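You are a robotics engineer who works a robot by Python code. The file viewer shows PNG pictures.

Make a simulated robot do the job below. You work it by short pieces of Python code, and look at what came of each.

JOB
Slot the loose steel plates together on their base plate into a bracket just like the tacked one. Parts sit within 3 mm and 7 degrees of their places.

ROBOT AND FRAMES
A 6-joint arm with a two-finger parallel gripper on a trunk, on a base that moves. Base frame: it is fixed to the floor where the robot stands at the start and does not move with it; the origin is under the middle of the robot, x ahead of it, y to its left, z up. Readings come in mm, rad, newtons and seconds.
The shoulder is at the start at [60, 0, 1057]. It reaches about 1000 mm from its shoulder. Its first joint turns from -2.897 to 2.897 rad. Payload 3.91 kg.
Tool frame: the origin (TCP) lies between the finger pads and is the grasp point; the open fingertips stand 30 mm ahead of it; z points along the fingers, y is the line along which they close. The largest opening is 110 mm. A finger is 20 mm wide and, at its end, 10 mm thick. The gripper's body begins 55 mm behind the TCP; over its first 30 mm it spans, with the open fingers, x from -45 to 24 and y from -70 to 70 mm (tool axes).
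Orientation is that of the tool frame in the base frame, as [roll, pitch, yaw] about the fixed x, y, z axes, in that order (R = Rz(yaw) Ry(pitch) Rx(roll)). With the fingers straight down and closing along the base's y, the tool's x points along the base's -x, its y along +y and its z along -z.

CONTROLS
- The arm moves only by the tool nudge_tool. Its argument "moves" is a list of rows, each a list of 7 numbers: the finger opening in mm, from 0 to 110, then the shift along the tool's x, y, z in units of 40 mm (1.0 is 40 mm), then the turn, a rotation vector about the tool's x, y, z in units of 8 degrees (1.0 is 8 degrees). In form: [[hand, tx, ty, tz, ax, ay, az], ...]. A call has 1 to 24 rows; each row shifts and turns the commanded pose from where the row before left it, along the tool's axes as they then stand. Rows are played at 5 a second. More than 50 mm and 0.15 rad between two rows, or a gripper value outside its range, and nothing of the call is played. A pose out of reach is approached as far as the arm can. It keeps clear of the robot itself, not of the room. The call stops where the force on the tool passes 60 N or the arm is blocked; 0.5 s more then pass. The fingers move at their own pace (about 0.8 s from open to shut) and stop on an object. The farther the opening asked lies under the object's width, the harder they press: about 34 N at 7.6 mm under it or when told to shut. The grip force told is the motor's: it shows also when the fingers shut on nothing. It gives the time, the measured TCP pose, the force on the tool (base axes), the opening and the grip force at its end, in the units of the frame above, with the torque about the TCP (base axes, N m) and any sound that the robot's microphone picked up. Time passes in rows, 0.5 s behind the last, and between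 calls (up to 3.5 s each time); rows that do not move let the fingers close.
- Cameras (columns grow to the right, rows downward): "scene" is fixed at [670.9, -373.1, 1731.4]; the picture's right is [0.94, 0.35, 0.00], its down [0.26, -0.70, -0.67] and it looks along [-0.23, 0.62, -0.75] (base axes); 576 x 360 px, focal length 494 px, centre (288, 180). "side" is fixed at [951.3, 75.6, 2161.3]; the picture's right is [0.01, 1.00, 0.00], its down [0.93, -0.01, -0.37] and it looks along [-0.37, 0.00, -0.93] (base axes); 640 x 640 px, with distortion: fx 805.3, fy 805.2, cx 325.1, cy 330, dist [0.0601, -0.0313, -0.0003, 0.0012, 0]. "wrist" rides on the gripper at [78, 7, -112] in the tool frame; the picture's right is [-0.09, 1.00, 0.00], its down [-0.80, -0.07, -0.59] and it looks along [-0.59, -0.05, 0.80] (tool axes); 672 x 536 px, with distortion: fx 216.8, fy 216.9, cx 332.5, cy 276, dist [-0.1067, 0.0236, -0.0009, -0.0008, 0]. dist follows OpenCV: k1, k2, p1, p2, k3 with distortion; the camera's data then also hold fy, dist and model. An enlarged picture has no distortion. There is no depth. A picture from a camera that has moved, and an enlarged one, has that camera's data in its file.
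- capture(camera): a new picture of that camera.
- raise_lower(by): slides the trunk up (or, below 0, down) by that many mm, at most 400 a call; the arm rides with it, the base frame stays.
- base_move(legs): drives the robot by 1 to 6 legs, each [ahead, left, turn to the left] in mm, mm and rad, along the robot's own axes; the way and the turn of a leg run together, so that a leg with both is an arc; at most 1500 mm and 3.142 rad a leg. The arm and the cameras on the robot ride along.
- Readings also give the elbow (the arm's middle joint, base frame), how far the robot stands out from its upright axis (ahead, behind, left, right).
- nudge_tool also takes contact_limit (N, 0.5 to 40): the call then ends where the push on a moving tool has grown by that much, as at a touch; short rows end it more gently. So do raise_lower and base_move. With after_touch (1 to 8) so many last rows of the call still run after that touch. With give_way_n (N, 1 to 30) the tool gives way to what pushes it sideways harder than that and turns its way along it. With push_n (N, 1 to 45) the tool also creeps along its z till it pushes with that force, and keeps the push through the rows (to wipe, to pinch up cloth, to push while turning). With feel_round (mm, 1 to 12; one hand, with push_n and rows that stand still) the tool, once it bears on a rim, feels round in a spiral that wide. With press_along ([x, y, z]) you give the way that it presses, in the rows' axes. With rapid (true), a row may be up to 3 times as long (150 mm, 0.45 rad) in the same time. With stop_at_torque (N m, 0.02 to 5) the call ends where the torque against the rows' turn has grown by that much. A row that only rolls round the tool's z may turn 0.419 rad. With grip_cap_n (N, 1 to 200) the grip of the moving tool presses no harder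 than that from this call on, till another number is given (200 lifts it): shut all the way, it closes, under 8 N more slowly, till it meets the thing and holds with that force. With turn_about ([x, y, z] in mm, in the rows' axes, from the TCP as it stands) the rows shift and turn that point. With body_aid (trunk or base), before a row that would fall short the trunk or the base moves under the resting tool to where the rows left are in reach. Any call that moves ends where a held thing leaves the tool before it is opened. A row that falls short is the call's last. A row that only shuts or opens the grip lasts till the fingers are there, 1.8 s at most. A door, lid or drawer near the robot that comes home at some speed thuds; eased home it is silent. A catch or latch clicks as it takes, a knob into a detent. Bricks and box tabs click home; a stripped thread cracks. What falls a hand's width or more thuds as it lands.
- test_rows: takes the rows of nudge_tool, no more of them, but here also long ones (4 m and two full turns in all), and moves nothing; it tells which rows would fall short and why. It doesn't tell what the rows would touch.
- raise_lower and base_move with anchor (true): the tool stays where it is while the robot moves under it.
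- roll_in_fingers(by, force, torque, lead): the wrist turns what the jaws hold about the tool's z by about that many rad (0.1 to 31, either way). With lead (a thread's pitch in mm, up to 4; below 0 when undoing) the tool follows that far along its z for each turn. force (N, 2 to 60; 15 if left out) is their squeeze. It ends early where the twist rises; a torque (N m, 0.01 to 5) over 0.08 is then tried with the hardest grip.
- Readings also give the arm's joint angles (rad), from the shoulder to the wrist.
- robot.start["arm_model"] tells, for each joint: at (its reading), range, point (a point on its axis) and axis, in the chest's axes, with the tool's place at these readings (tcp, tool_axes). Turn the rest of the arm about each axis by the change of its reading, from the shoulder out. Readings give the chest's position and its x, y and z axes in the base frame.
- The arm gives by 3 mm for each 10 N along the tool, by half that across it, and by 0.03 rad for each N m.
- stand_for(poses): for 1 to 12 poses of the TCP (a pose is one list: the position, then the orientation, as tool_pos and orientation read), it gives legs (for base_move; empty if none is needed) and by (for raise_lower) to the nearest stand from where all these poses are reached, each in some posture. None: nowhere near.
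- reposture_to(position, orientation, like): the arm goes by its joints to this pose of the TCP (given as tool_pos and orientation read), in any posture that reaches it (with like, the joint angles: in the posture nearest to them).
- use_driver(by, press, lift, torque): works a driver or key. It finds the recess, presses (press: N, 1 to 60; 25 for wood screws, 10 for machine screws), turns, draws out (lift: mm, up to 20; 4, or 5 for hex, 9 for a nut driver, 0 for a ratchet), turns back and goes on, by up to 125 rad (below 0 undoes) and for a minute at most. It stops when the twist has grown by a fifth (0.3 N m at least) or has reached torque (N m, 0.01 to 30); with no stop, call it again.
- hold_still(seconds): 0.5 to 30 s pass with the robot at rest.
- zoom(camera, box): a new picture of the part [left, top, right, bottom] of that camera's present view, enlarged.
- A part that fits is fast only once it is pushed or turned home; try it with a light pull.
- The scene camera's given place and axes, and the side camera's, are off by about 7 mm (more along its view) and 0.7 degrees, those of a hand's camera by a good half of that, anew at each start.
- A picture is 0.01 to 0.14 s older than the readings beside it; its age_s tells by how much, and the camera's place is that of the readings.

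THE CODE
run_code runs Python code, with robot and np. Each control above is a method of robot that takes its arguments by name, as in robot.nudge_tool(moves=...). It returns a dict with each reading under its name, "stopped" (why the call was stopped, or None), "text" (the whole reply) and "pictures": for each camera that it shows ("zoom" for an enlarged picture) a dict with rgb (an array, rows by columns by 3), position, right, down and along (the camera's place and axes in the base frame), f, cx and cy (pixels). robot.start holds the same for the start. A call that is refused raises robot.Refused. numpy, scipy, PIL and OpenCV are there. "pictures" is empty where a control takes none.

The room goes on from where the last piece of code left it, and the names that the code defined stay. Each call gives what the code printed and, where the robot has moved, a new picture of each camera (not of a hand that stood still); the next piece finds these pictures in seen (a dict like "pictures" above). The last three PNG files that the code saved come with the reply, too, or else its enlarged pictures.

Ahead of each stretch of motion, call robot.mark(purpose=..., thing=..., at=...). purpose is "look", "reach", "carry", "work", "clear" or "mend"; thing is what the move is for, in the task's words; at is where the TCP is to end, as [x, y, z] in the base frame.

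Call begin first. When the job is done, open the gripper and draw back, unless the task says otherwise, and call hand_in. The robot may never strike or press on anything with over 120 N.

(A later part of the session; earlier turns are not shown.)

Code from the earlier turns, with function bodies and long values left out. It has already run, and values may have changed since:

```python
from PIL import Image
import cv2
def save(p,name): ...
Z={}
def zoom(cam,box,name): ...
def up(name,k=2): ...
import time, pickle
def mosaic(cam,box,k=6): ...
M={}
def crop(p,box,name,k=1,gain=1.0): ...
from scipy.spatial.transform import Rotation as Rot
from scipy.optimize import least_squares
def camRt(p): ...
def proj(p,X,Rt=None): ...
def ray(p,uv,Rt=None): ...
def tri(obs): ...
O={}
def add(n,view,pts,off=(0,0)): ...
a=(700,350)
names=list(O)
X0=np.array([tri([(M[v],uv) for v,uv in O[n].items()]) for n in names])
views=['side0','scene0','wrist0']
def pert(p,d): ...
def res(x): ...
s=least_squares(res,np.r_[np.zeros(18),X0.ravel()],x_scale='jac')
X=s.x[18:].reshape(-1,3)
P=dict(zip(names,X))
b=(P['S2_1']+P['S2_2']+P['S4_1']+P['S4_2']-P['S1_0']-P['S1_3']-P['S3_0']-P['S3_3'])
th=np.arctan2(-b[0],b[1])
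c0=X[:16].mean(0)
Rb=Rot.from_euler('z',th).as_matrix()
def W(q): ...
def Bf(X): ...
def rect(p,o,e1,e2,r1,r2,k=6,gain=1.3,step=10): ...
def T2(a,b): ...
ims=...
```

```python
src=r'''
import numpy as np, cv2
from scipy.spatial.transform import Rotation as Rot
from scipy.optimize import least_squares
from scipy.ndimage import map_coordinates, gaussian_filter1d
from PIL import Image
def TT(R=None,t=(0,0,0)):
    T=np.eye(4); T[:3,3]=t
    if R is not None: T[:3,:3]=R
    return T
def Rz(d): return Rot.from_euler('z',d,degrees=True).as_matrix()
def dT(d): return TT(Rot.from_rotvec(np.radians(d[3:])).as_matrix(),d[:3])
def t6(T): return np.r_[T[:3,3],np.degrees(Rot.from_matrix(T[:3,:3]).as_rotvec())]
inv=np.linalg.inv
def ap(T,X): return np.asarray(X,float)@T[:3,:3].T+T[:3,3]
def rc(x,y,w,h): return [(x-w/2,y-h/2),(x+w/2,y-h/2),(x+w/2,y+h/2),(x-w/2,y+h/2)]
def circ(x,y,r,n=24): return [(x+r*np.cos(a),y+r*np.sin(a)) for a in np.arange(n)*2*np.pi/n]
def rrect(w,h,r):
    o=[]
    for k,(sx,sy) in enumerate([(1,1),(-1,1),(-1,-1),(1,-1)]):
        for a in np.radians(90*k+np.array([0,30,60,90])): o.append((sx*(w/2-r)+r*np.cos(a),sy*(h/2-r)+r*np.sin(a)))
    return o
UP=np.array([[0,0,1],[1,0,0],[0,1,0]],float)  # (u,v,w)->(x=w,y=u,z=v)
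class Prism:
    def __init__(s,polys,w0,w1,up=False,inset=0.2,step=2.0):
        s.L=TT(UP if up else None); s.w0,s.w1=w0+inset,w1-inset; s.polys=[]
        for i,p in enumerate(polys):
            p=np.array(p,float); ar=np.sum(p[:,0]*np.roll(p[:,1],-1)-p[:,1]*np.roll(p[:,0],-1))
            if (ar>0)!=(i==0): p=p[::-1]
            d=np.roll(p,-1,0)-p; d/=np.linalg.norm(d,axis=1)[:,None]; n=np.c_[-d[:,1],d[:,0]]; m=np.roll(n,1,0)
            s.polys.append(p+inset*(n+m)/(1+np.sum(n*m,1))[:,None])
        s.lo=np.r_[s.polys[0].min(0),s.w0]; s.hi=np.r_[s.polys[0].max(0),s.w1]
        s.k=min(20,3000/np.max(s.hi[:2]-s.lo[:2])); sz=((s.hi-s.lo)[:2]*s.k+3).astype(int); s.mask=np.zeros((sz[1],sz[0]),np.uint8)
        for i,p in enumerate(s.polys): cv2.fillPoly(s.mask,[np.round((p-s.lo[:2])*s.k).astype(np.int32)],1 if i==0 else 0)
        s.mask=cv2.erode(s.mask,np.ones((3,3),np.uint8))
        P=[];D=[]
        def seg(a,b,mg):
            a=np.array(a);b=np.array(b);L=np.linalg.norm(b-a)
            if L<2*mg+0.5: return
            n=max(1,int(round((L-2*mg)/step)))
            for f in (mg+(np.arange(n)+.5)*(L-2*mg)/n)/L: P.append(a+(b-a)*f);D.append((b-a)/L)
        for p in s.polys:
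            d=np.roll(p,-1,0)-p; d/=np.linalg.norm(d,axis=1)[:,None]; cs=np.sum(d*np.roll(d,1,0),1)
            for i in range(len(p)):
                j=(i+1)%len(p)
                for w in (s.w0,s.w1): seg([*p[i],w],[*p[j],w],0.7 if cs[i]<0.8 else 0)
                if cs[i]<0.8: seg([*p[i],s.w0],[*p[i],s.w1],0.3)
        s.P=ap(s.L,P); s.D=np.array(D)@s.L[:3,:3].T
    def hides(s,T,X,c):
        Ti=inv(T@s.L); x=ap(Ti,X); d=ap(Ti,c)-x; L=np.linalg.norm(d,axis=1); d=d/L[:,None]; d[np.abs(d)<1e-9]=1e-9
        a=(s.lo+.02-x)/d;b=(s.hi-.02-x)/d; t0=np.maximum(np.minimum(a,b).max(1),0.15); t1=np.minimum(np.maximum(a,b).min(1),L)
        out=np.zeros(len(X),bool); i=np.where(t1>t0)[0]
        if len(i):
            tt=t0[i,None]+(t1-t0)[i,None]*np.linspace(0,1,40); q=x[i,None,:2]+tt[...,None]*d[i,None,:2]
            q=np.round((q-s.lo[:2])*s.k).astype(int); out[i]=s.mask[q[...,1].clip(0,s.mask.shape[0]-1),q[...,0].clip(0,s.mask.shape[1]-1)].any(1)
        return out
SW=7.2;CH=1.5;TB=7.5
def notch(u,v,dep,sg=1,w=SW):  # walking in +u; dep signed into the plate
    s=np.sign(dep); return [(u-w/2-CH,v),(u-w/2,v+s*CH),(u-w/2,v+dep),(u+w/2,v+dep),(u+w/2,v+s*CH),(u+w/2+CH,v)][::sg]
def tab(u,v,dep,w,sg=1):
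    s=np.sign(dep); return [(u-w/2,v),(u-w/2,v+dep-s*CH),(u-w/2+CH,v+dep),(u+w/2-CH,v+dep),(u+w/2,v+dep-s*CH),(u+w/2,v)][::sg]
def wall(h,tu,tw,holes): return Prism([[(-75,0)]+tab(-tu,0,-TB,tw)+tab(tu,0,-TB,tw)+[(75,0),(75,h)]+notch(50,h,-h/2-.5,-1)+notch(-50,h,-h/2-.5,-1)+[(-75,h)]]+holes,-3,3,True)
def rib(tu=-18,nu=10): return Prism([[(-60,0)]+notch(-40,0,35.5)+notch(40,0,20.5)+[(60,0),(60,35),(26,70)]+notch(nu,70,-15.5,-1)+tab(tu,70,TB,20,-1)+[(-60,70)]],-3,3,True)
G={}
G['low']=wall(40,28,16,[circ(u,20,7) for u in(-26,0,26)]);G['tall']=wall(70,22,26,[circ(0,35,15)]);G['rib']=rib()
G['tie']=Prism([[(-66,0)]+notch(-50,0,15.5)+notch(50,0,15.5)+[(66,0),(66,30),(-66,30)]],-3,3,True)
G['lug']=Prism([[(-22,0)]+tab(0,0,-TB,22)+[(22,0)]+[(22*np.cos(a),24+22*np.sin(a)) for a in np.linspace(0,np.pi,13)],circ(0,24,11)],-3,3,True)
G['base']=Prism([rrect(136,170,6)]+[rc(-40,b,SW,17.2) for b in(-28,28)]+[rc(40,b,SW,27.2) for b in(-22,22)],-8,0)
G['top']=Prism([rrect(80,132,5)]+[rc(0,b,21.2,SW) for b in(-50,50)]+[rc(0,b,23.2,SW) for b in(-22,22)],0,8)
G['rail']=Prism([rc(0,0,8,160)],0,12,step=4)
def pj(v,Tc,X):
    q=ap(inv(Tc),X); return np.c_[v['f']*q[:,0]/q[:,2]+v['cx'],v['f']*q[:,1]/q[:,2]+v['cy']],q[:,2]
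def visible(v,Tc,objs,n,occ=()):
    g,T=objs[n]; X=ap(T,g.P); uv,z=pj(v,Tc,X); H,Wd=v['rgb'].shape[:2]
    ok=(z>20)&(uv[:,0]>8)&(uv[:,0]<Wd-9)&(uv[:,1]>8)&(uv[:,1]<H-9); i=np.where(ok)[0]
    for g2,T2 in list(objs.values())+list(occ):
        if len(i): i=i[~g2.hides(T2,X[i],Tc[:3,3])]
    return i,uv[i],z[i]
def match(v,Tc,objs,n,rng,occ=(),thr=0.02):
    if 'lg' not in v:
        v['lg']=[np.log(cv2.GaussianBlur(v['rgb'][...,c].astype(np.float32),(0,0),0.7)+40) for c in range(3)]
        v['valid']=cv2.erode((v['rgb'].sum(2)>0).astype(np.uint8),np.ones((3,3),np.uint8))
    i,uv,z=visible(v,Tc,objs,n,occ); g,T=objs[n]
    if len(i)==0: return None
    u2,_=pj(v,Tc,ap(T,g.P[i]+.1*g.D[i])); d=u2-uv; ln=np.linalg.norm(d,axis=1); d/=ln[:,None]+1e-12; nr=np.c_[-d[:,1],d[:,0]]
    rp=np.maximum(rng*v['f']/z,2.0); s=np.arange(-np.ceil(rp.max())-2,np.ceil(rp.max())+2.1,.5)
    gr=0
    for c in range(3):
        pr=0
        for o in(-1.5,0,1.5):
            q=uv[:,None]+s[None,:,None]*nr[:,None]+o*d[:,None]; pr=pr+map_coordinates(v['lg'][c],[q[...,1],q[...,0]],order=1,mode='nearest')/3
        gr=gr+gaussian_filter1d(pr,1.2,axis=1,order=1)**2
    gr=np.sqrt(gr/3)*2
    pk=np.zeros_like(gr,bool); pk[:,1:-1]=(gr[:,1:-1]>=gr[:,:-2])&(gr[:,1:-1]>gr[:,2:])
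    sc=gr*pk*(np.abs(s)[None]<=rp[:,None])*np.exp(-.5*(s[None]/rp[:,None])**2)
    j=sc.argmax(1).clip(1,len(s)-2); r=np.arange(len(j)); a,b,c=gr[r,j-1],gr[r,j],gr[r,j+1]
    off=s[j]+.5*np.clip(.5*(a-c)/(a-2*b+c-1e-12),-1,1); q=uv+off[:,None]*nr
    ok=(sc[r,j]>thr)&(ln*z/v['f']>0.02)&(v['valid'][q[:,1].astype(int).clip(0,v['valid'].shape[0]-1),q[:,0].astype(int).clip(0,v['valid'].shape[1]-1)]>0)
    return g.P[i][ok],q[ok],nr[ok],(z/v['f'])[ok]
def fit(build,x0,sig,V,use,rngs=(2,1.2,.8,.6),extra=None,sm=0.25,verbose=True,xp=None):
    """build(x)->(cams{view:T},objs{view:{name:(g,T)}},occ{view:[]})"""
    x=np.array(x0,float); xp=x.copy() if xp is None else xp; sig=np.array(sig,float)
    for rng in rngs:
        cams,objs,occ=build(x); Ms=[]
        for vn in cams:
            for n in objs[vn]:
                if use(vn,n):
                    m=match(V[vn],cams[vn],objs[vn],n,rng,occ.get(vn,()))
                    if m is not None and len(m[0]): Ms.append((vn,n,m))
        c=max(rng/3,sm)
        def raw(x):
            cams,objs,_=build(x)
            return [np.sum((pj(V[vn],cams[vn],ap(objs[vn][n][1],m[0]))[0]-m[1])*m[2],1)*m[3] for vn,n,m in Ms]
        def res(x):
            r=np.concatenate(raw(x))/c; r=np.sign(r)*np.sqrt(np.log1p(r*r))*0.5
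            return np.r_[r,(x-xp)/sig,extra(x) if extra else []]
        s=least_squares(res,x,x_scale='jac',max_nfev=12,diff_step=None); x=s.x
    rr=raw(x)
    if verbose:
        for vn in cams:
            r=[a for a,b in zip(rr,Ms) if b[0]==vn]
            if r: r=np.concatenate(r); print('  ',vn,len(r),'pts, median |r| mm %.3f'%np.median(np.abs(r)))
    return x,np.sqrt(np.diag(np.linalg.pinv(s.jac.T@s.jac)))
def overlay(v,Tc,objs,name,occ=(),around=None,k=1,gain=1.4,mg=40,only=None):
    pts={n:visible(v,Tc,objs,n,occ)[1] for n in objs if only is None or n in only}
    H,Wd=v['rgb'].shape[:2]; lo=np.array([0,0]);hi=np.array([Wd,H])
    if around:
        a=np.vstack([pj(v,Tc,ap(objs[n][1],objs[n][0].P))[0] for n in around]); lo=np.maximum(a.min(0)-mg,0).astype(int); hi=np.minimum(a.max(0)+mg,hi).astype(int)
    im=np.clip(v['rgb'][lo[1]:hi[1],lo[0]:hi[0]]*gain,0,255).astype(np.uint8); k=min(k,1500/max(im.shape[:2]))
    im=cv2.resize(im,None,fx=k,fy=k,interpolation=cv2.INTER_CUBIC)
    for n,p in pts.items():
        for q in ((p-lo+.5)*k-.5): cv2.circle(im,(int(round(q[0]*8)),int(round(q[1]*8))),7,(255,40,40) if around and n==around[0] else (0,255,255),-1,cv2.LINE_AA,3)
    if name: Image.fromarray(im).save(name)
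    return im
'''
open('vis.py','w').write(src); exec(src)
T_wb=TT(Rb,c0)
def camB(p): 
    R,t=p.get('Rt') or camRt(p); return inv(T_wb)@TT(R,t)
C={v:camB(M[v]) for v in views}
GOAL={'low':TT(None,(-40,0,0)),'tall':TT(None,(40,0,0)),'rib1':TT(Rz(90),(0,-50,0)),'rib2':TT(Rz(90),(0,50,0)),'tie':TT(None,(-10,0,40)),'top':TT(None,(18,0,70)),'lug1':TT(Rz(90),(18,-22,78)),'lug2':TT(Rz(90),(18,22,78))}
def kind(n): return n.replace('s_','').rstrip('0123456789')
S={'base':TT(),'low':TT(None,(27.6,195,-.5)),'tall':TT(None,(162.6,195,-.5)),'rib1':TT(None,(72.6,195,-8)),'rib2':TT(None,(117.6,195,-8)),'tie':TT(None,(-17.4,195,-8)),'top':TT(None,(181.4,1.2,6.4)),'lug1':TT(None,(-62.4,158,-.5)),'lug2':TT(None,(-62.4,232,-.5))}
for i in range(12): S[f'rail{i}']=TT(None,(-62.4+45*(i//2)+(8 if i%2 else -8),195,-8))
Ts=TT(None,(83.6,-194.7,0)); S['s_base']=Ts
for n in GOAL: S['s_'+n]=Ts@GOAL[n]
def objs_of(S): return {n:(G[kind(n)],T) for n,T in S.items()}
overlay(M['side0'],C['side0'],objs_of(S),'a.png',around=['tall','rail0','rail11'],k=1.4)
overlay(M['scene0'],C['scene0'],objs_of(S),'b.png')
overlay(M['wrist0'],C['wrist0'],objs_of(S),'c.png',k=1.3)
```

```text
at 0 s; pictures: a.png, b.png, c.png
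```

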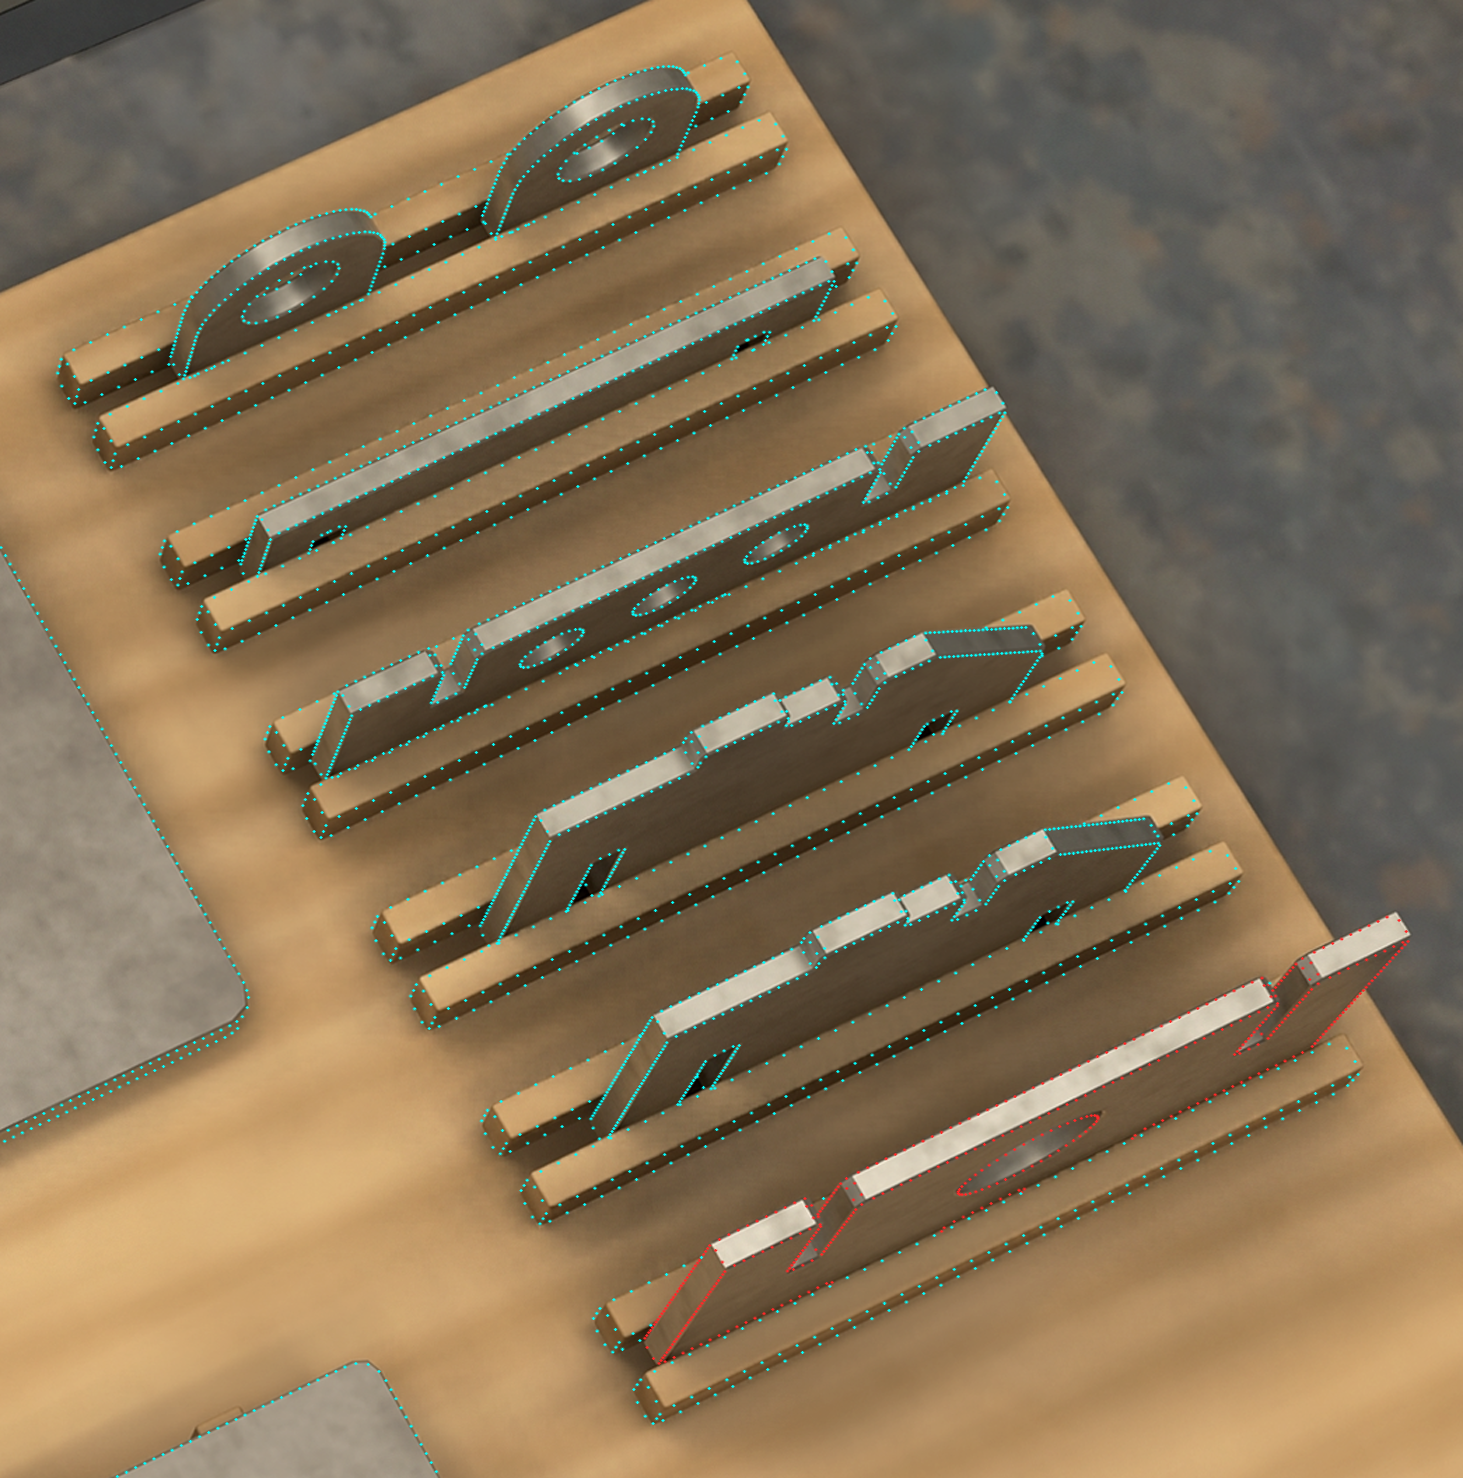

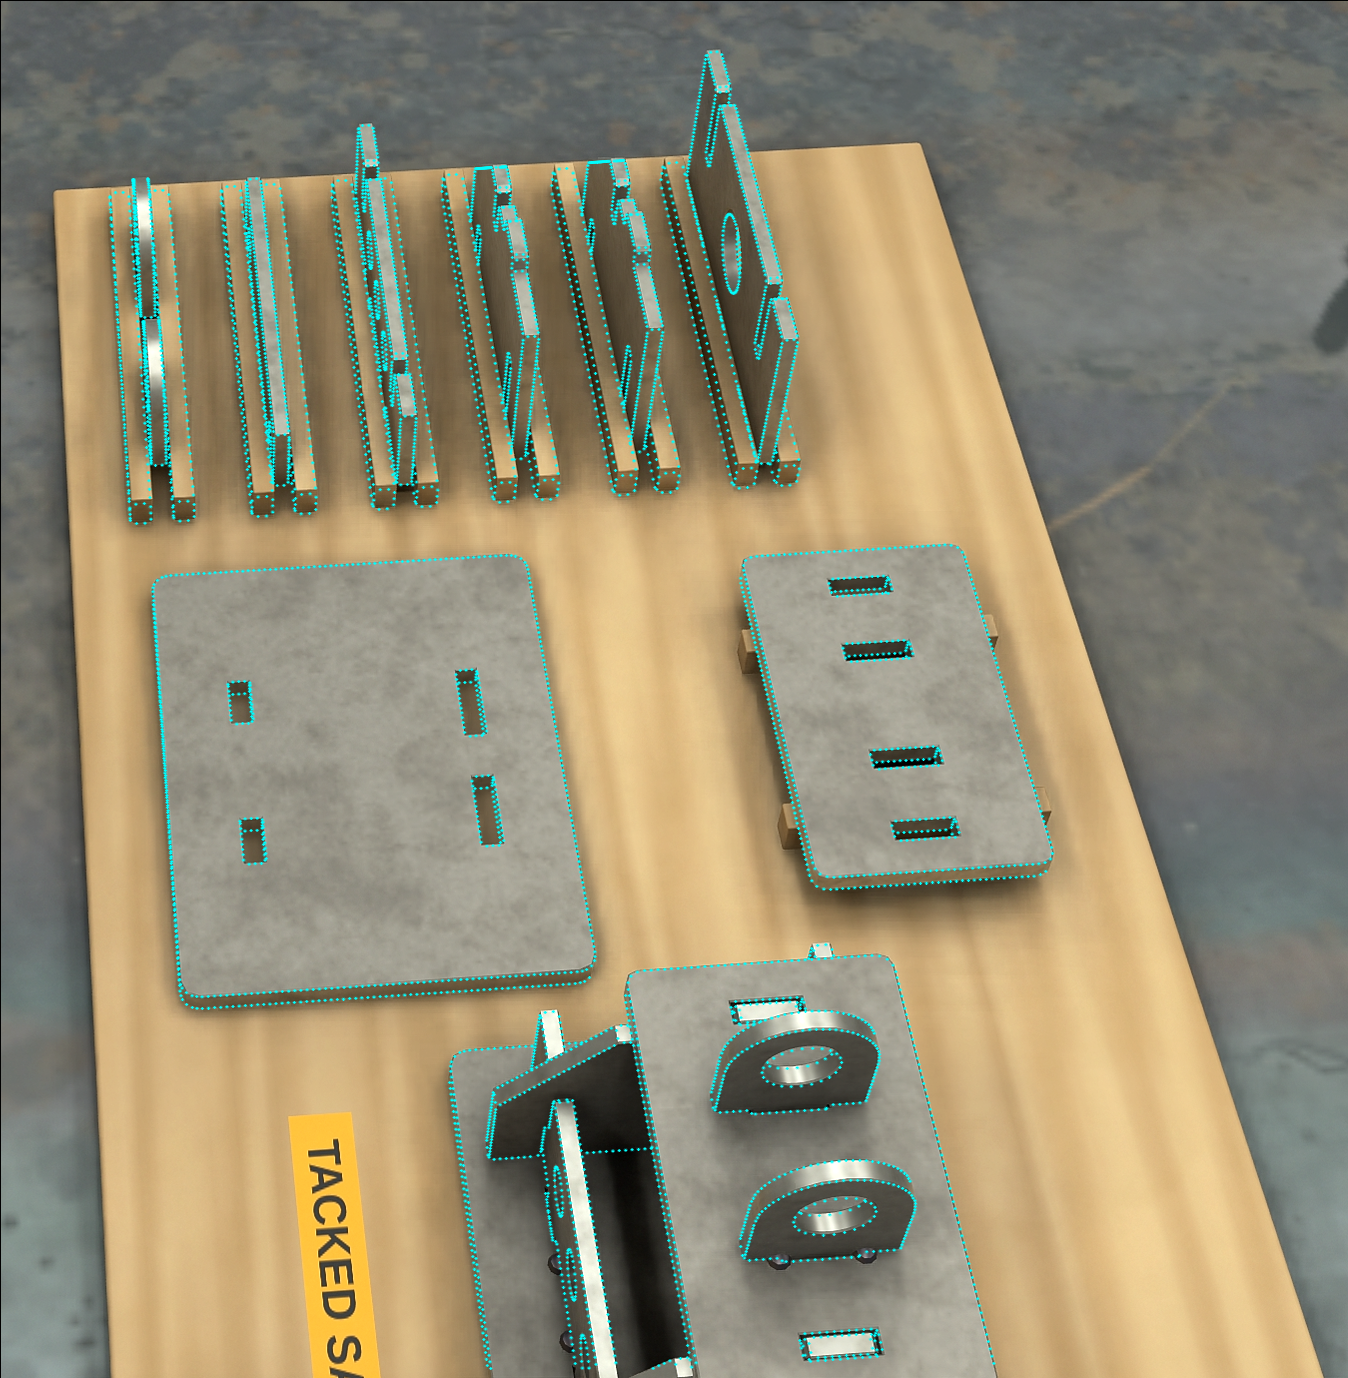

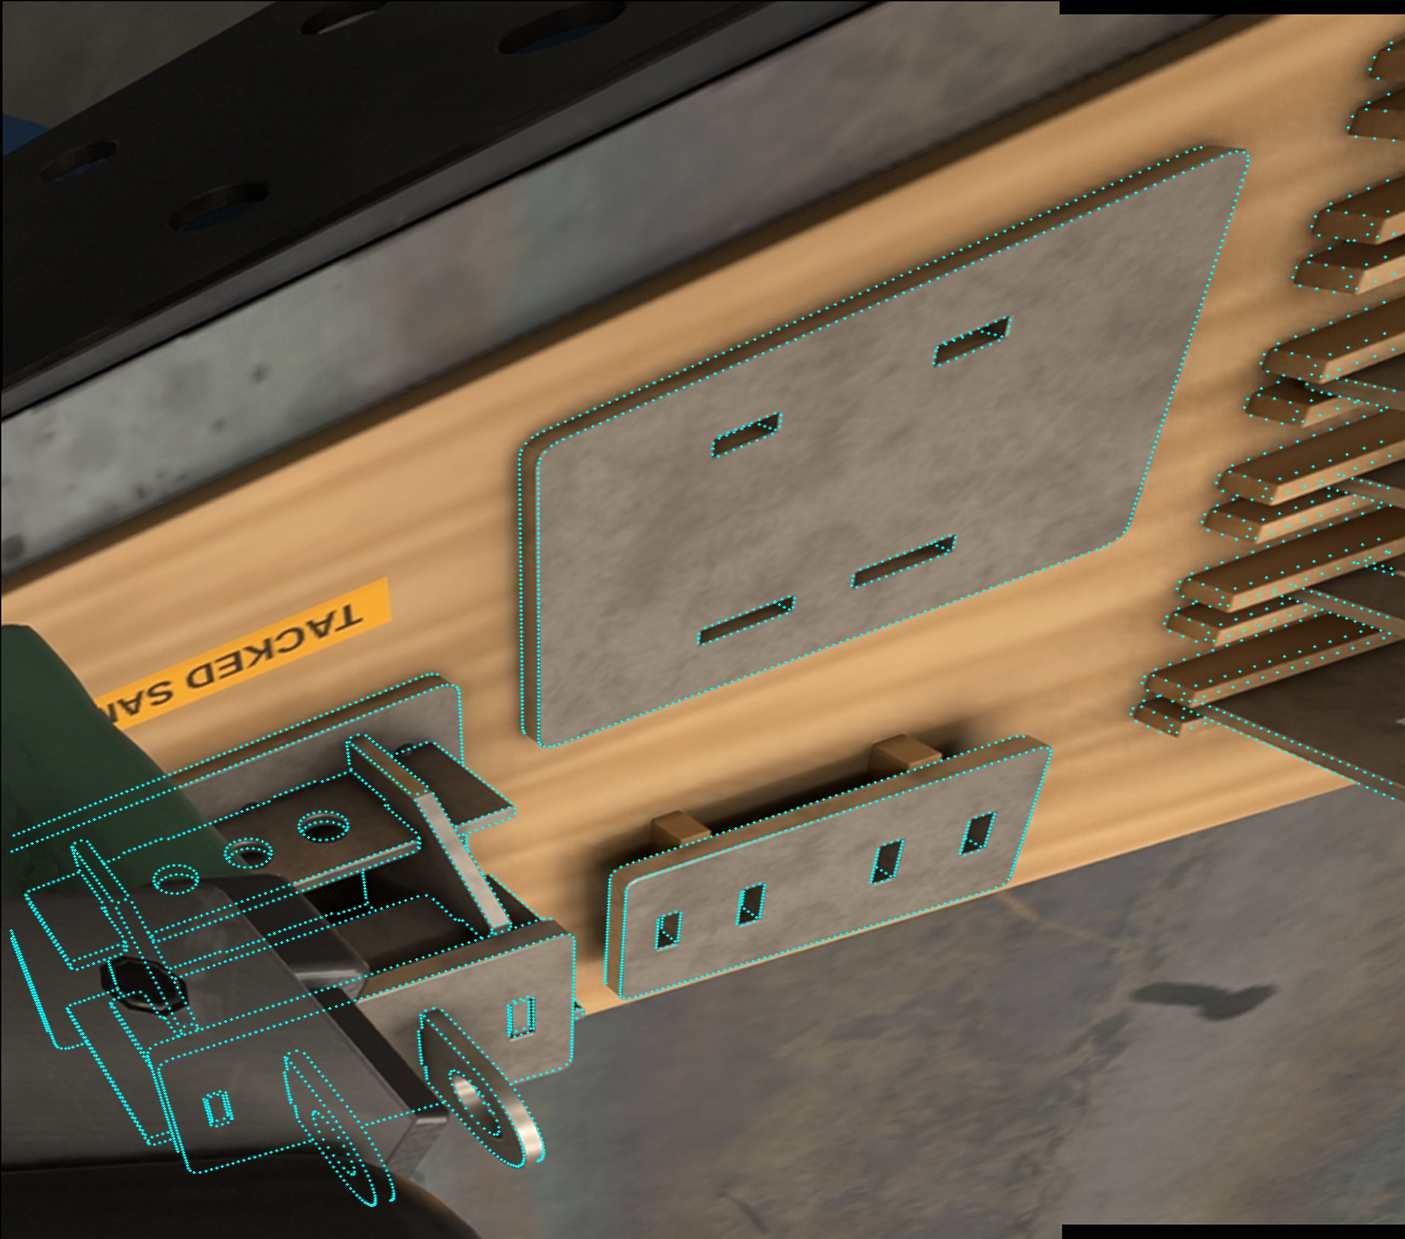

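```python
def onz(p,uv,z):
    t,d=ray(p,uv); return Bf(t+d*(c0[2]+z-t[2])/d[2])
print(onz(M['side0'],(33,846),-8),onz(M['side0'],(1820,40),-8),onz(M['side0'],(567,2053),-8),onz(M['scene0'],(920,143),-8))
print(onz(M['side0'],(194,993),-8),onz(M['side0'],(680,845),-8))
# gripper occluders, tool frame
def boxp(x0,x1,y0,y1,z0,z1): return Prism([[(x0,y0),(x1,y0),(x1,y1),(x0,y1)]],z0,z1,step=6)
GB=[boxp(-26,26,-72,72,-125,-53),boxp(-52,-20,-26,26,-100,-50),Prism([circ(0,0,50)],-270,-120,step=10),boxp(55,100,-20,35,-150,-118)]
GF=boxp(-11.5,11.5,-0.3,20,-55,31)
def occ_of(Tt,op,wrist=False):
    o=[(g,Tt) for g in (GB[:2] if wrist else GB)]
    return o+[(GF,Tt@TT(None,(0,op/2,0))),(GF,Tt@TT(Rz(180),(0,-op/2,0)))]
def toolT(r): return TT(Rot.from_euler('xyz',r['orientation']).as_matrix(),r['tool_pos'])
Tt0=inv(T_wb)@toolT(robot.start)
loose=['low','tall','rib1','rib2','tie','top','lug1','lug2']
S0=dict(S); C0=dict(C)
def build(x):
    cams={v:dT(x[6*i:6*i+6])@C0[v] for i,v in enumerate(views)}
    s=dict(S0); k=18
    for n in loose: s[n]=S0[n]@dT(np.r_[x[k:k+3],0,0,x[k+3]]); k+=4
    Tsn=Ts@dT(np.r_[x[k:k+3],0,0,x[k+3]]); k+=4; s['s_base']=Tsn
    for n in GOAL: s['s_'+n]=Tsn@GOAL[n]
    c=TT(None,(50,195,0)); D=c@dT(np.r_[x[k:k+3],0,0,x[k+3]])@inv(c)
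    for i in range(12): s[f'rail{i}']=D@S0[f'rail{i}']@TT(None,(x[k+4]*(1 if i%2 else -1),0,0))
    o=objs_of(s); build.s=s
    return cams,{v:o for v in views},{'wrist0':occ0}
occ0=occ_of(Tt0,110,True)
sig=[5,5,5,1,1,1]*3+[2,2,1,1]*8+[2,2,.05,1]+[2,2,.3,1,1]
t=time.time()
x,sd=fit(build,np.zeros(len(sig)),sig,M,lambda v,n:True,rngs=(1.2,.8,.6))
print(time.time()-t)
C,_,_=build(x); S=build.s
print(x[:18].reshape(3,6)); print(x[-5:])
for n in loose+['s_base','rail0','rail1','rail11']: print(n,t6(S[n]))
for v in views: print(v,t6(TT(*camRt(M[v]))@inv(C[v])))
zoom('wrist',[170,215,500,345],'w_f');up('w_f')
```

```text
[ -94.72 -288.42   -8.  ] [-96.02 288.95  -8.  ] [ 262.89 -287.93   -8.  ] [262.09 289.82  -8.  ]
[ -36.05 -264.41   -8.  ] [ -16.42 -124.99   -8.  ]
   side0 5282 pts, median |r| mm 0.189
   scene0 4926 pts, median |r| mm 0.178
   wrist0 1597 pts, median |r| mm 0.180
8.516611814498901
[[ 0.77 -0.18  1.83 -0.3   0.18 -0.03]
 [-0.23 -1.35  1.67 -0.28 -0.   -0.12]
 [ 1.24  1.17 -1.23  0.    0.02 -0.23]]
[ 0.62  0.13  0.42  0.04 -0.2 ]
low [ 28.14 195.46  -1.54   0.     0.     0.06]
tall [163.33 195.55  -1.41   0.     0.     0.05]
rib1 [ 73.28 195.51  -8.2    0.     0.     0.15]
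rib2 [118.35 195.64  -8.41   0.     0.     0.03]
tie [-16.98 195.47  -9.09   0.     0.     0.08]
top [181.88   1.35   5.53   0.     0.     0.01]
lug1 [-62.44 158.55  -2.07   0.     0.     1.29]
lug2 [-61.87 232.22  -0.75   0.     0.     0.26]
s_base [  83.39 -194.54    0.03    0.      0.      0.09]
rail0 [-69.59 195.05  -7.58   0.     0.     0.04]
rail1 [-53.98 195.06  -7.58   0.     0.     0.04]
rail11 [171.02 195.21  -7.58   0.     0.     0.04]
side0 [512.31 163.15 870.3    0.34  -0.08  25.15]
scene0 [518.55 168.32 867.63  -0.02  -0.11  24.7 ]
wrist0 [510.17 161.75 871.43  -0.45  -0.22  25.53]
w_f (538, 672, 3) {'position': array([ 325.3, -281.5, 1217.6]), 'right': array([0.09, 1.  , 0.  ]), 'down': array([ 0.8 , -0.07,  0.59]), 'along': array([ 0.59, -0.05, -0.8 ]), 'f': 410.6, 'cx': 329.4, 'cy': 260.0, 'age_s': 0.023}
at 0 s; pictures: w_f.png
```

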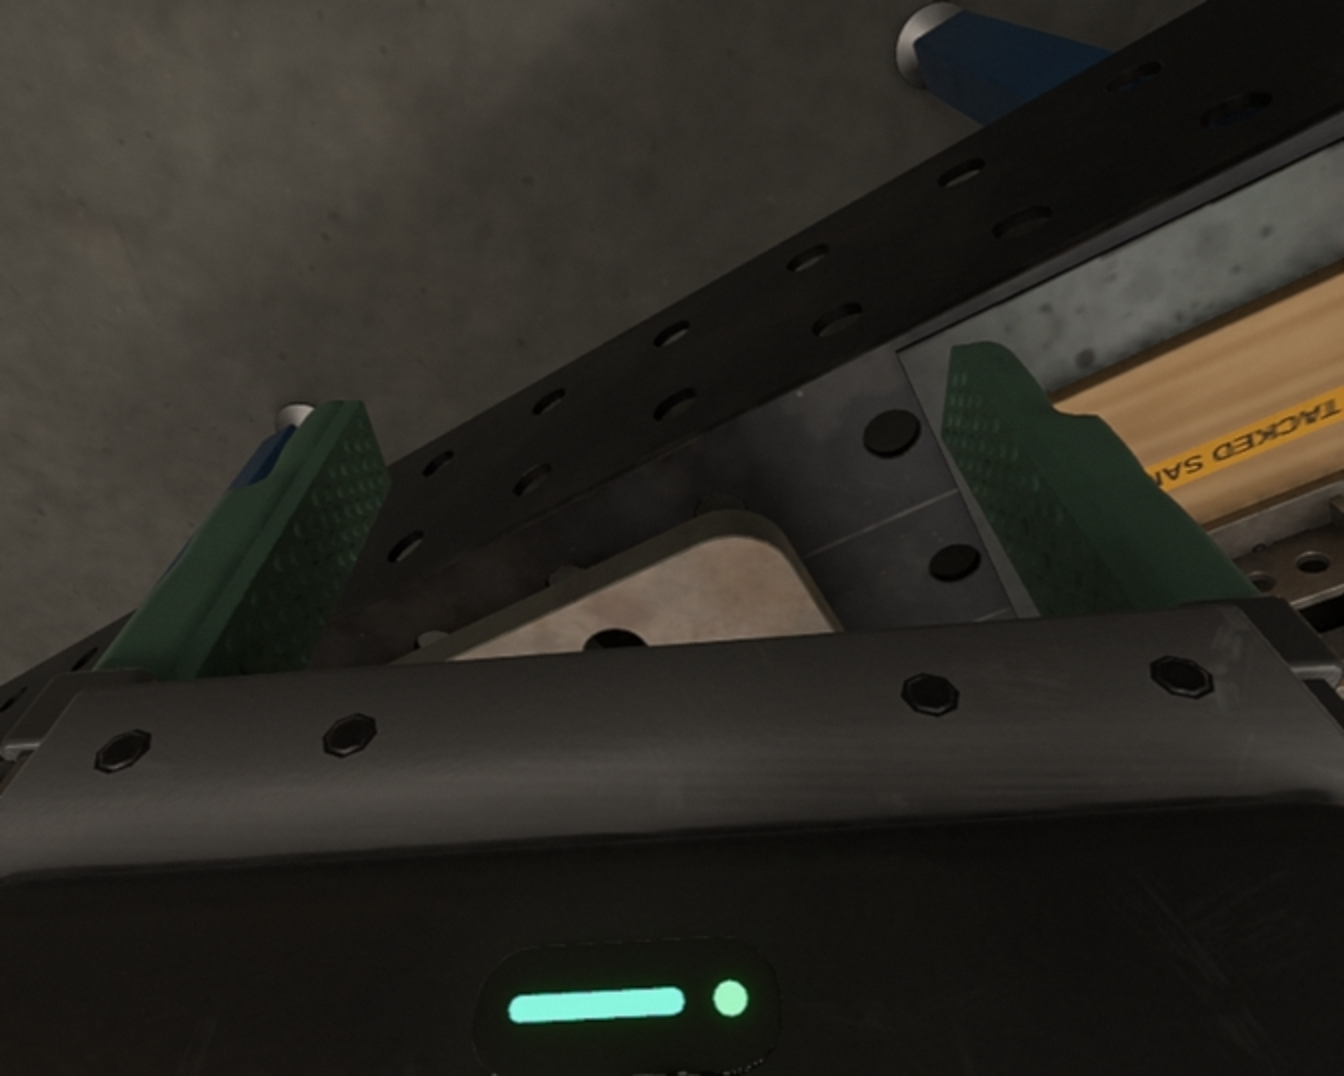

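```python
p=Z['w_f']; Tw0=toolT(robot.start); Tc0=TT(*camRt(p)); Hn=inv(Tw0)@Tc0
np.set_printoptions(precision=3); print(Hn)
Hn2=Hn.copy(); Hn2[:3,3]=[78,7,-112]
tips=np.array([(10,-55,30),(-10,-55,30),(10,55,30),(-10,55,30)],float)
print(pj(p,Hn2,tips)[0]*2+.5)
for uv,y in [((362,401),-55),((390,480),-55),((952,346),55),((942,438),55),((196,676),-55),((306,666),-55),((1036,613),55),((1118,610),55)]:
    t_,d=ray(p,(np.array(uv)-.5)/2,(Hn2[:3,:3],Hn2[:3,3])); print(t_+d*(y-t_[1])/d[1])
for uv in [(998,341),(1055,408),(1098,418),(1150,478),(1250,592),(322,403)]:
    t_,d=ray(p,(np.array(uv)-.5)/2,(Hn2[:3,:3],Hn2[:3,3])); print(t_+d*(10-t_[0])/d[0])
np.set_printoptions(precision=2)
from scipy.spatial.transform import Slerp
def rows_between(Ts_,hands):
    rows=[]
    for a,b,h in zip(Ts_[:-1],Ts_[1:],hands):
        d=t6(inv(a)@b); rows.append([float(h)]+[float(v) for v in d[:3]/40]+[float(v) for v in d[3:]/8])
    return rows
def flow(T0,vias,T1,h0,h1,rad=40,vmax=45,acc=16,turn=(0,1),v0=8,v1=5):
    """rounded path through vias; the turn runs over the part 'turn' of its length"""
    P=[T0[:3,3]]+[np.array(v,float) for v in vias]+[T1[:3,3]]; pts=[P[0]]
    rads=rad if hasattr(rad,'__len__') else [rad]*len(vias)
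    for i in range(1,len(P)-1):
        a=P[i-1]-P[i];b=P[i+1]-P[i];la,lb=np.linalg.norm(a),np.linalg.norm(b)
        p0=P[i]+a/la*min(rads[i-1],la*(1 if i==1 else .5));p2=P[i]+b/lb*min(rads[i-1],lb*(1 if i==len(P)-2 else .5))
        pts+=[(1-s)**2*p0+2*s*(1-s)*P[i]+s*s*p2 for s in np.linspace(0,1,20)]
    pts=np.array(pts+[P[-1]]); L=np.r_[0,np.cumsum(np.linalg.norm(np.diff(pts,axis=0),axis=1))]; tot=L[-1]
    rv=Rot.from_matrix(T0[:3,:3].T@T1[:3,:3]).as_rotvec(); ang=np.linalg.norm(rv)
    s=np.linspace(0,tot,2000); u=np.clip((s/tot-turn[0])/(turn[1]-turn[0]),0,1); du=np.clip(np.minimum(u,1-u)/.15,0,1); fr=np.cumsum(du)/du.sum()
    v=np.minimum(vmax,0.145/np.maximum(np.gradient(fr,s)*ang,1e-9)); v[0]=min(v[0],v0); v[-1]=min(v[-1],v1); ds=s[1]
    for i in range(1,len(s)): v[i]=min(v[i],np.sqrt(v[i-1]**2+2*acc*ds))
    for i in range(len(s)-2,-1,-1): v[i]=min(v[i],np.sqrt(v[i+1]**2+2*acc*ds))
    tt=np.r_[0,np.cumsum(ds/v[1:])]; n=max(1,int(np.ceil(tt[-1]))); sk=np.interp(np.linspace(0,tt[-1],n+1),tt,s)
    out=[TT(T0[:3,:3]@Rot.from_rotvec(rv*np.interp(q,s,fr)).as_matrix(),[np.interp(q,L,pts[:,j]) for j in range(3)]) for q in sk]
    out[0]=T0; out[-1]=T1
    hs=[h1 if i>=n//3 else h0 for i in range(n)]
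    return rows_between(out,hs),out
T_wb=TT(Rz(25.15),(512,163.5,870.5))
RT=np.array([[0,1,0],[1,0,0],[0,0,-1]],float)  # tool x=+B, y=+A, z=down
def toolB(A,B,z,yaw=0): return TT(Rz(yaw)@RT,(A,B,z))
T1=T_wb@toolB(28.1,195.4,125)
rows,path=flow(Tw0,[ap(T_wb,(28.1,195.4,195))],T1,110,24,rad=60)
print(len(rows)); print(np.array([t6(inv(T_wb)@q)[:3] for q in path]))
print(robot.test_rows(moves=rows)['text'])
```

```text
[[  -0.089   -0.801   -0.591   77.987]
 [   0.996   -0.072   -0.053    8.59 ]
 [  -0.      -0.594    0.805 -110.695]
 [   0.       0.       0.       1.   ]]
[[369.306 388.646]
 [398.182 475.466]
 [950.349 340.773]
 [938.293 434.132]]
[  9.945 -55.     25.122]
[ -8.167 -55.     25.561]
[ 9.532 55.    28.738]
[-9.444 55.    27.563]
[  9.663 -55.    -43.683]
[ -9.187 -55.    -24.213]
[ -9.602  55.    -22.556]
[  7.443  55.    -40.344]
[10.    63.101 28.278]
[10.    63.644  2.851]
[10.    68.595 -1.139]
[ 10.     68.554 -17.833]
[ 10.     68.622 -41.419]
[ 10.    -62.815  25.537]
18
[[-291.09 -364.22  236.4 ]
 [-283.33 -350.62  235.39]
 [-268.08 -323.89  233.42]
 [-246.91 -286.77  230.67]
 [-225.26 -248.82  227.86]
 [-203.62 -210.87  225.06]
 [-181.97 -172.92  222.25]
 [-160.33 -134.97  219.44]
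 [-138.68  -97.02  216.63]
 [-117.04  -59.06  213.82]
 [ -95.39  -21.11  211.02]
 [ -73.75   16.84  208.21]
 [ -52.1    54.79  205.4 ]
 [ -30.45   92.74  202.59]
 [  -8.81  130.69  199.79]
 [  12.44  167.95  192.5 ]
 [  25.9   191.55  163.41]
 [  28.07  195.36  136.88]
 [  28.1   195.4   125.  ]]
every row is in reach
at 0 s; pictures: scene, wrist, side
```

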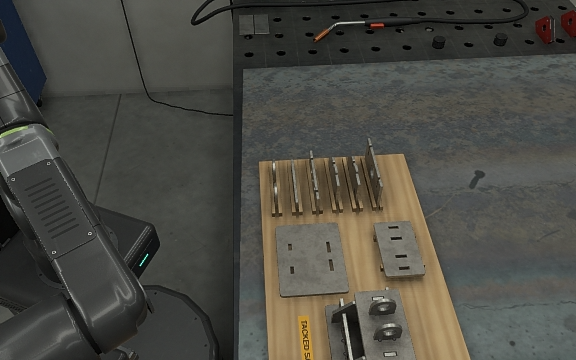

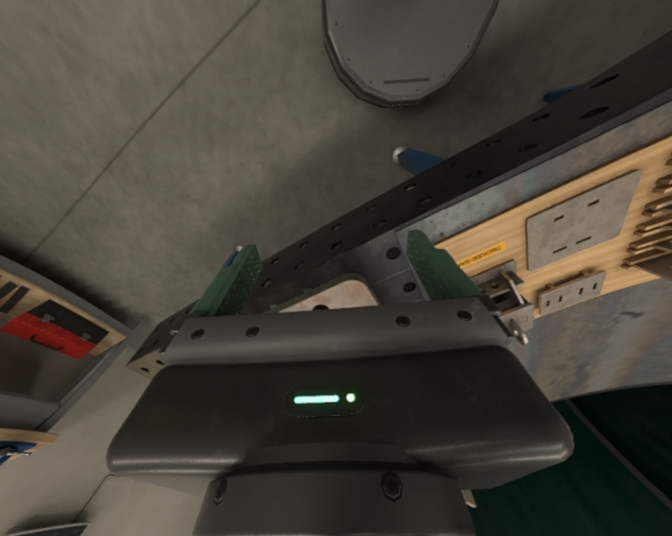

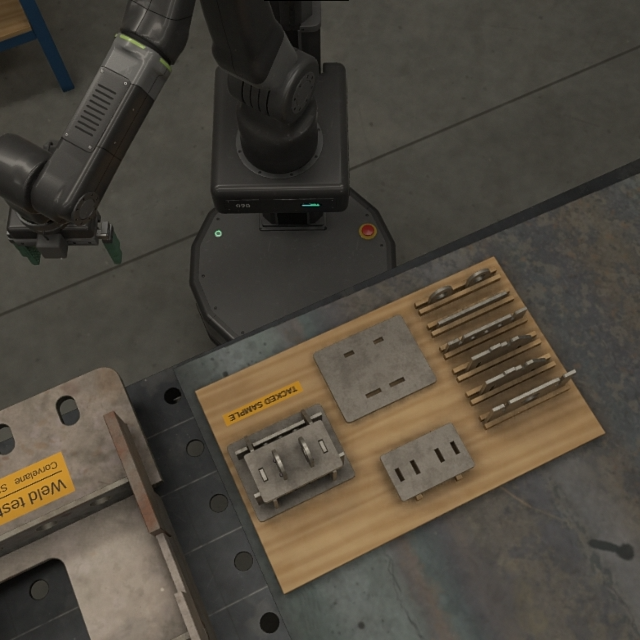

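```python
LOG=[]
last=robot.start
def show(r):
    print('t',r['time'],'stop',r['stopped'],'pos',r['tool_pos'],r['orientation'],'F',r['contact_force'],'M',r['ft_torque'],'op',r['opening'],'g',r['grasp_force'])
def go(rows,**kw):
    global last
    r=robot.nudge_tool(moves=rows,**kw); last=r; LOG.append((rows,kw,{k:v for k,v in r.items() if k!='pictures'})); show(r); return r
def mark(purpose,thing,T): robot.mark(purpose=purpose,thing=thing,at=[round(float(v),1) for v in T[:3,3]])
T1=T_wb@toolB(28.1,195.4,90)
rows,path=flow(Tw0,[ap(T_wb,(28.1,195.4,185))],T1,30,30,rad=70)
mark('reach','low steel plate with three holes',T_wb@toolB(28.1,195.4,40))
r=go(rows); Tcmd=T1
print(r['text']); print(t6(inv(T1)@toolT(r)))
print(t6(inv(Hn)@inv(toolT(r))@TT(*camRt(r['pictures']['wrist']))), (inv(toolT(r))@TT(*camRt(r['pictures']['wrist'])))[:3,3])
```

```text
t 5.0 stop None pos [456.4, 354.7, 958.5] [-3.138, 0.002, 2.012] F [-0.2, 0.1, -1.2] M [-0.02, 0.01, 0.01] op 30.5 g 0.0
time: 5.0
tool_pos: [456.4, 354.7, 958.5]
orientation: [-3.138, 0.002, 2.012]
contact_force: [-0.2, 0.1, -1.2]
ft_torque: [-0.02, 0.01, 0.01]
opening: 30.5
grasp_force: 0.0
joint angles: [-0.852, 0.744, 0.0, 1.415, 0.0, 0.981, 1.984]
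elbow: [227.6, 193.5, 1407.7]
joints allow a turn about the tool's z of: [0.873, -4.887]
trunk travel left (down, up): [-472.0, 68.0]
robot x, y, heading: [-1.9, -1.2, 0.003]
stands out: [517.0, 280.0, 456.0, 280.0]
chest position: [0.4, 2.1, 1056.0]
chest axes: [[1.0, 0.0, -0.0008], [0.0, 1.0, -0.0014], [0.0008, 0.0014, 1.0]]
[ 1.3   2.83  2.    0.21 -0.11 -0.13]
Traceback (most recent call last):
  File "code13", line 14, in <module>
    print(t6(inv(Hn)@inv(toolT(r))@TT(*camRt(r['pictures']['wrist']))), (inv(toolT(r))@TT(*camRt(r['pictures']['wrist'])))[:3,3])
                                             ~~~~~~~~~~~~~^^^^^^^^^
KeyError: 'wrist'
at 5 s; pictures: scene, wrist, side
```

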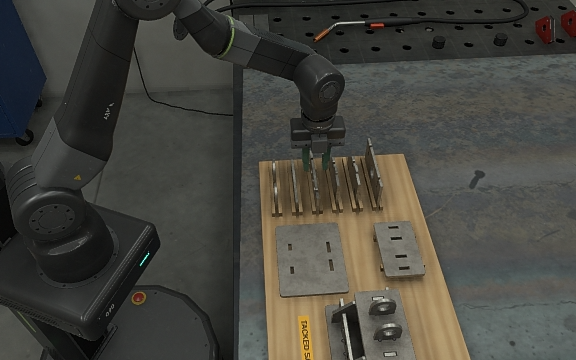

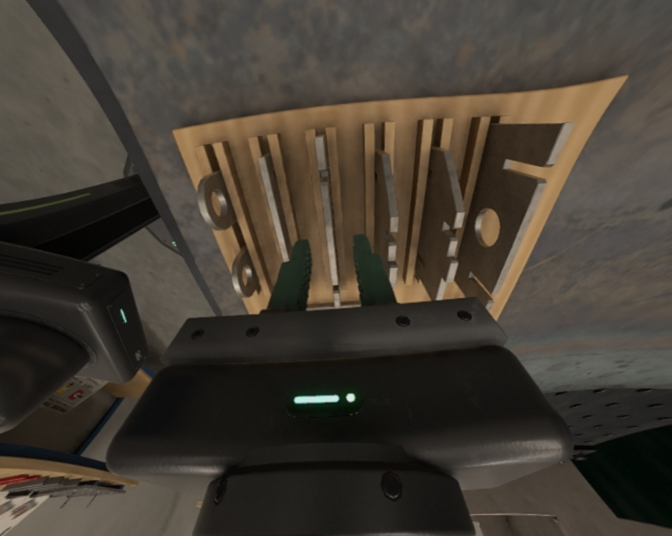

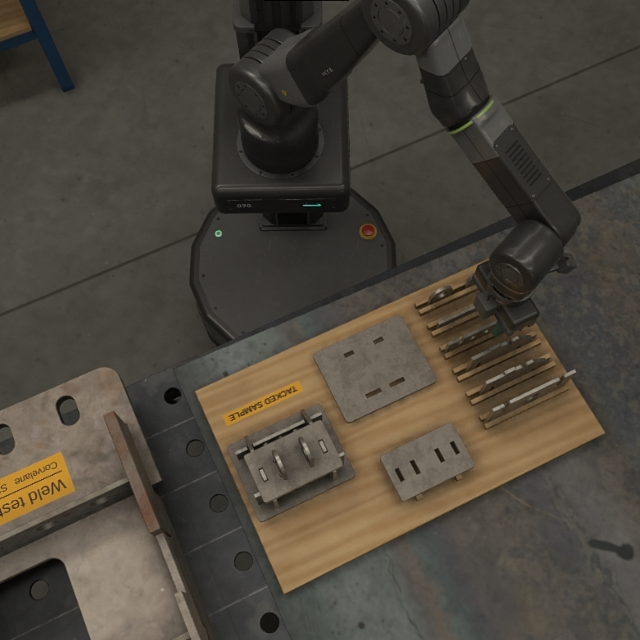

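```python
def campose_in_tool(p,r): return inv(toolT(r))@TT(*camRt(p))
print(t6(campose_in_tool(seen['wrist'],last)),t6(Hn))
M['wrist1']=mosaic('wrist',[170,90,600,330],k=4)
M['scene1']=mosaic('scene',[270,115,366,215])
M['side1']=mosaic('side',[440,280,547,387])
print(t6(campose_in_tool(M['wrist1'],last)))
Tt1=inv(T_wb)@toolT(last); Cg=inv(T_wb)@TT(*camRt(M['wrist1']))
def loc_cam(vn,Cg,S,occ,rngs=(5,3.5,2,1.2,.8),use=lambda v,n:True):
    o=objs_of(S); pv=Cg@TT(None,(0,0,180))
    def build(x): return {vn:pv@dT(x)@inv(pv)@Cg},{vn:o},{vn:occ}
    x,sd=fit(build,np.zeros(6),[8,8,8,2,2,2],M,use,rngs=rngs,sm=.4)
    return build(x)[0][vn]
occ1=occ_of(Tt1,30,True)
C['wrist1']=loc_cam('wrist1',Cg,S,occ1)
print('tool by readings',t6(Tt1@inv(TT(RT))),'by wrist cam',t6(C['wrist1']@inv(Hn2)@inv(TT(RT))))
overlay(M['wrist1'],C['wrist1'],objs_of(S),'a.png',occ=occ1,k=1)
crop(M['scene1'],[0,0,570,590],'b.png',2,1.6);crop(M['side1'],[0,0,640,640],'c.png',2,1.6)
```

```text
[  78.92    6.45 -113.48  -27.71  -30.01   91.6 ] [  77.99    8.59 -110.69  -27.55  -30.12   91.59]
[  78.92    6.45 -113.48  -27.71  -30.01   91.6 ]
   wrist1 2245 pts, median |r| mm 0.257
tool by readings [ 30.93 196.7   88.    -0.11   0.21   0.13] by wrist cam [ 29.94 199.11  84.75  -0.03  -0.42  -0.21]
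at 5 s; pictures: a.png, b.png, c.png
```

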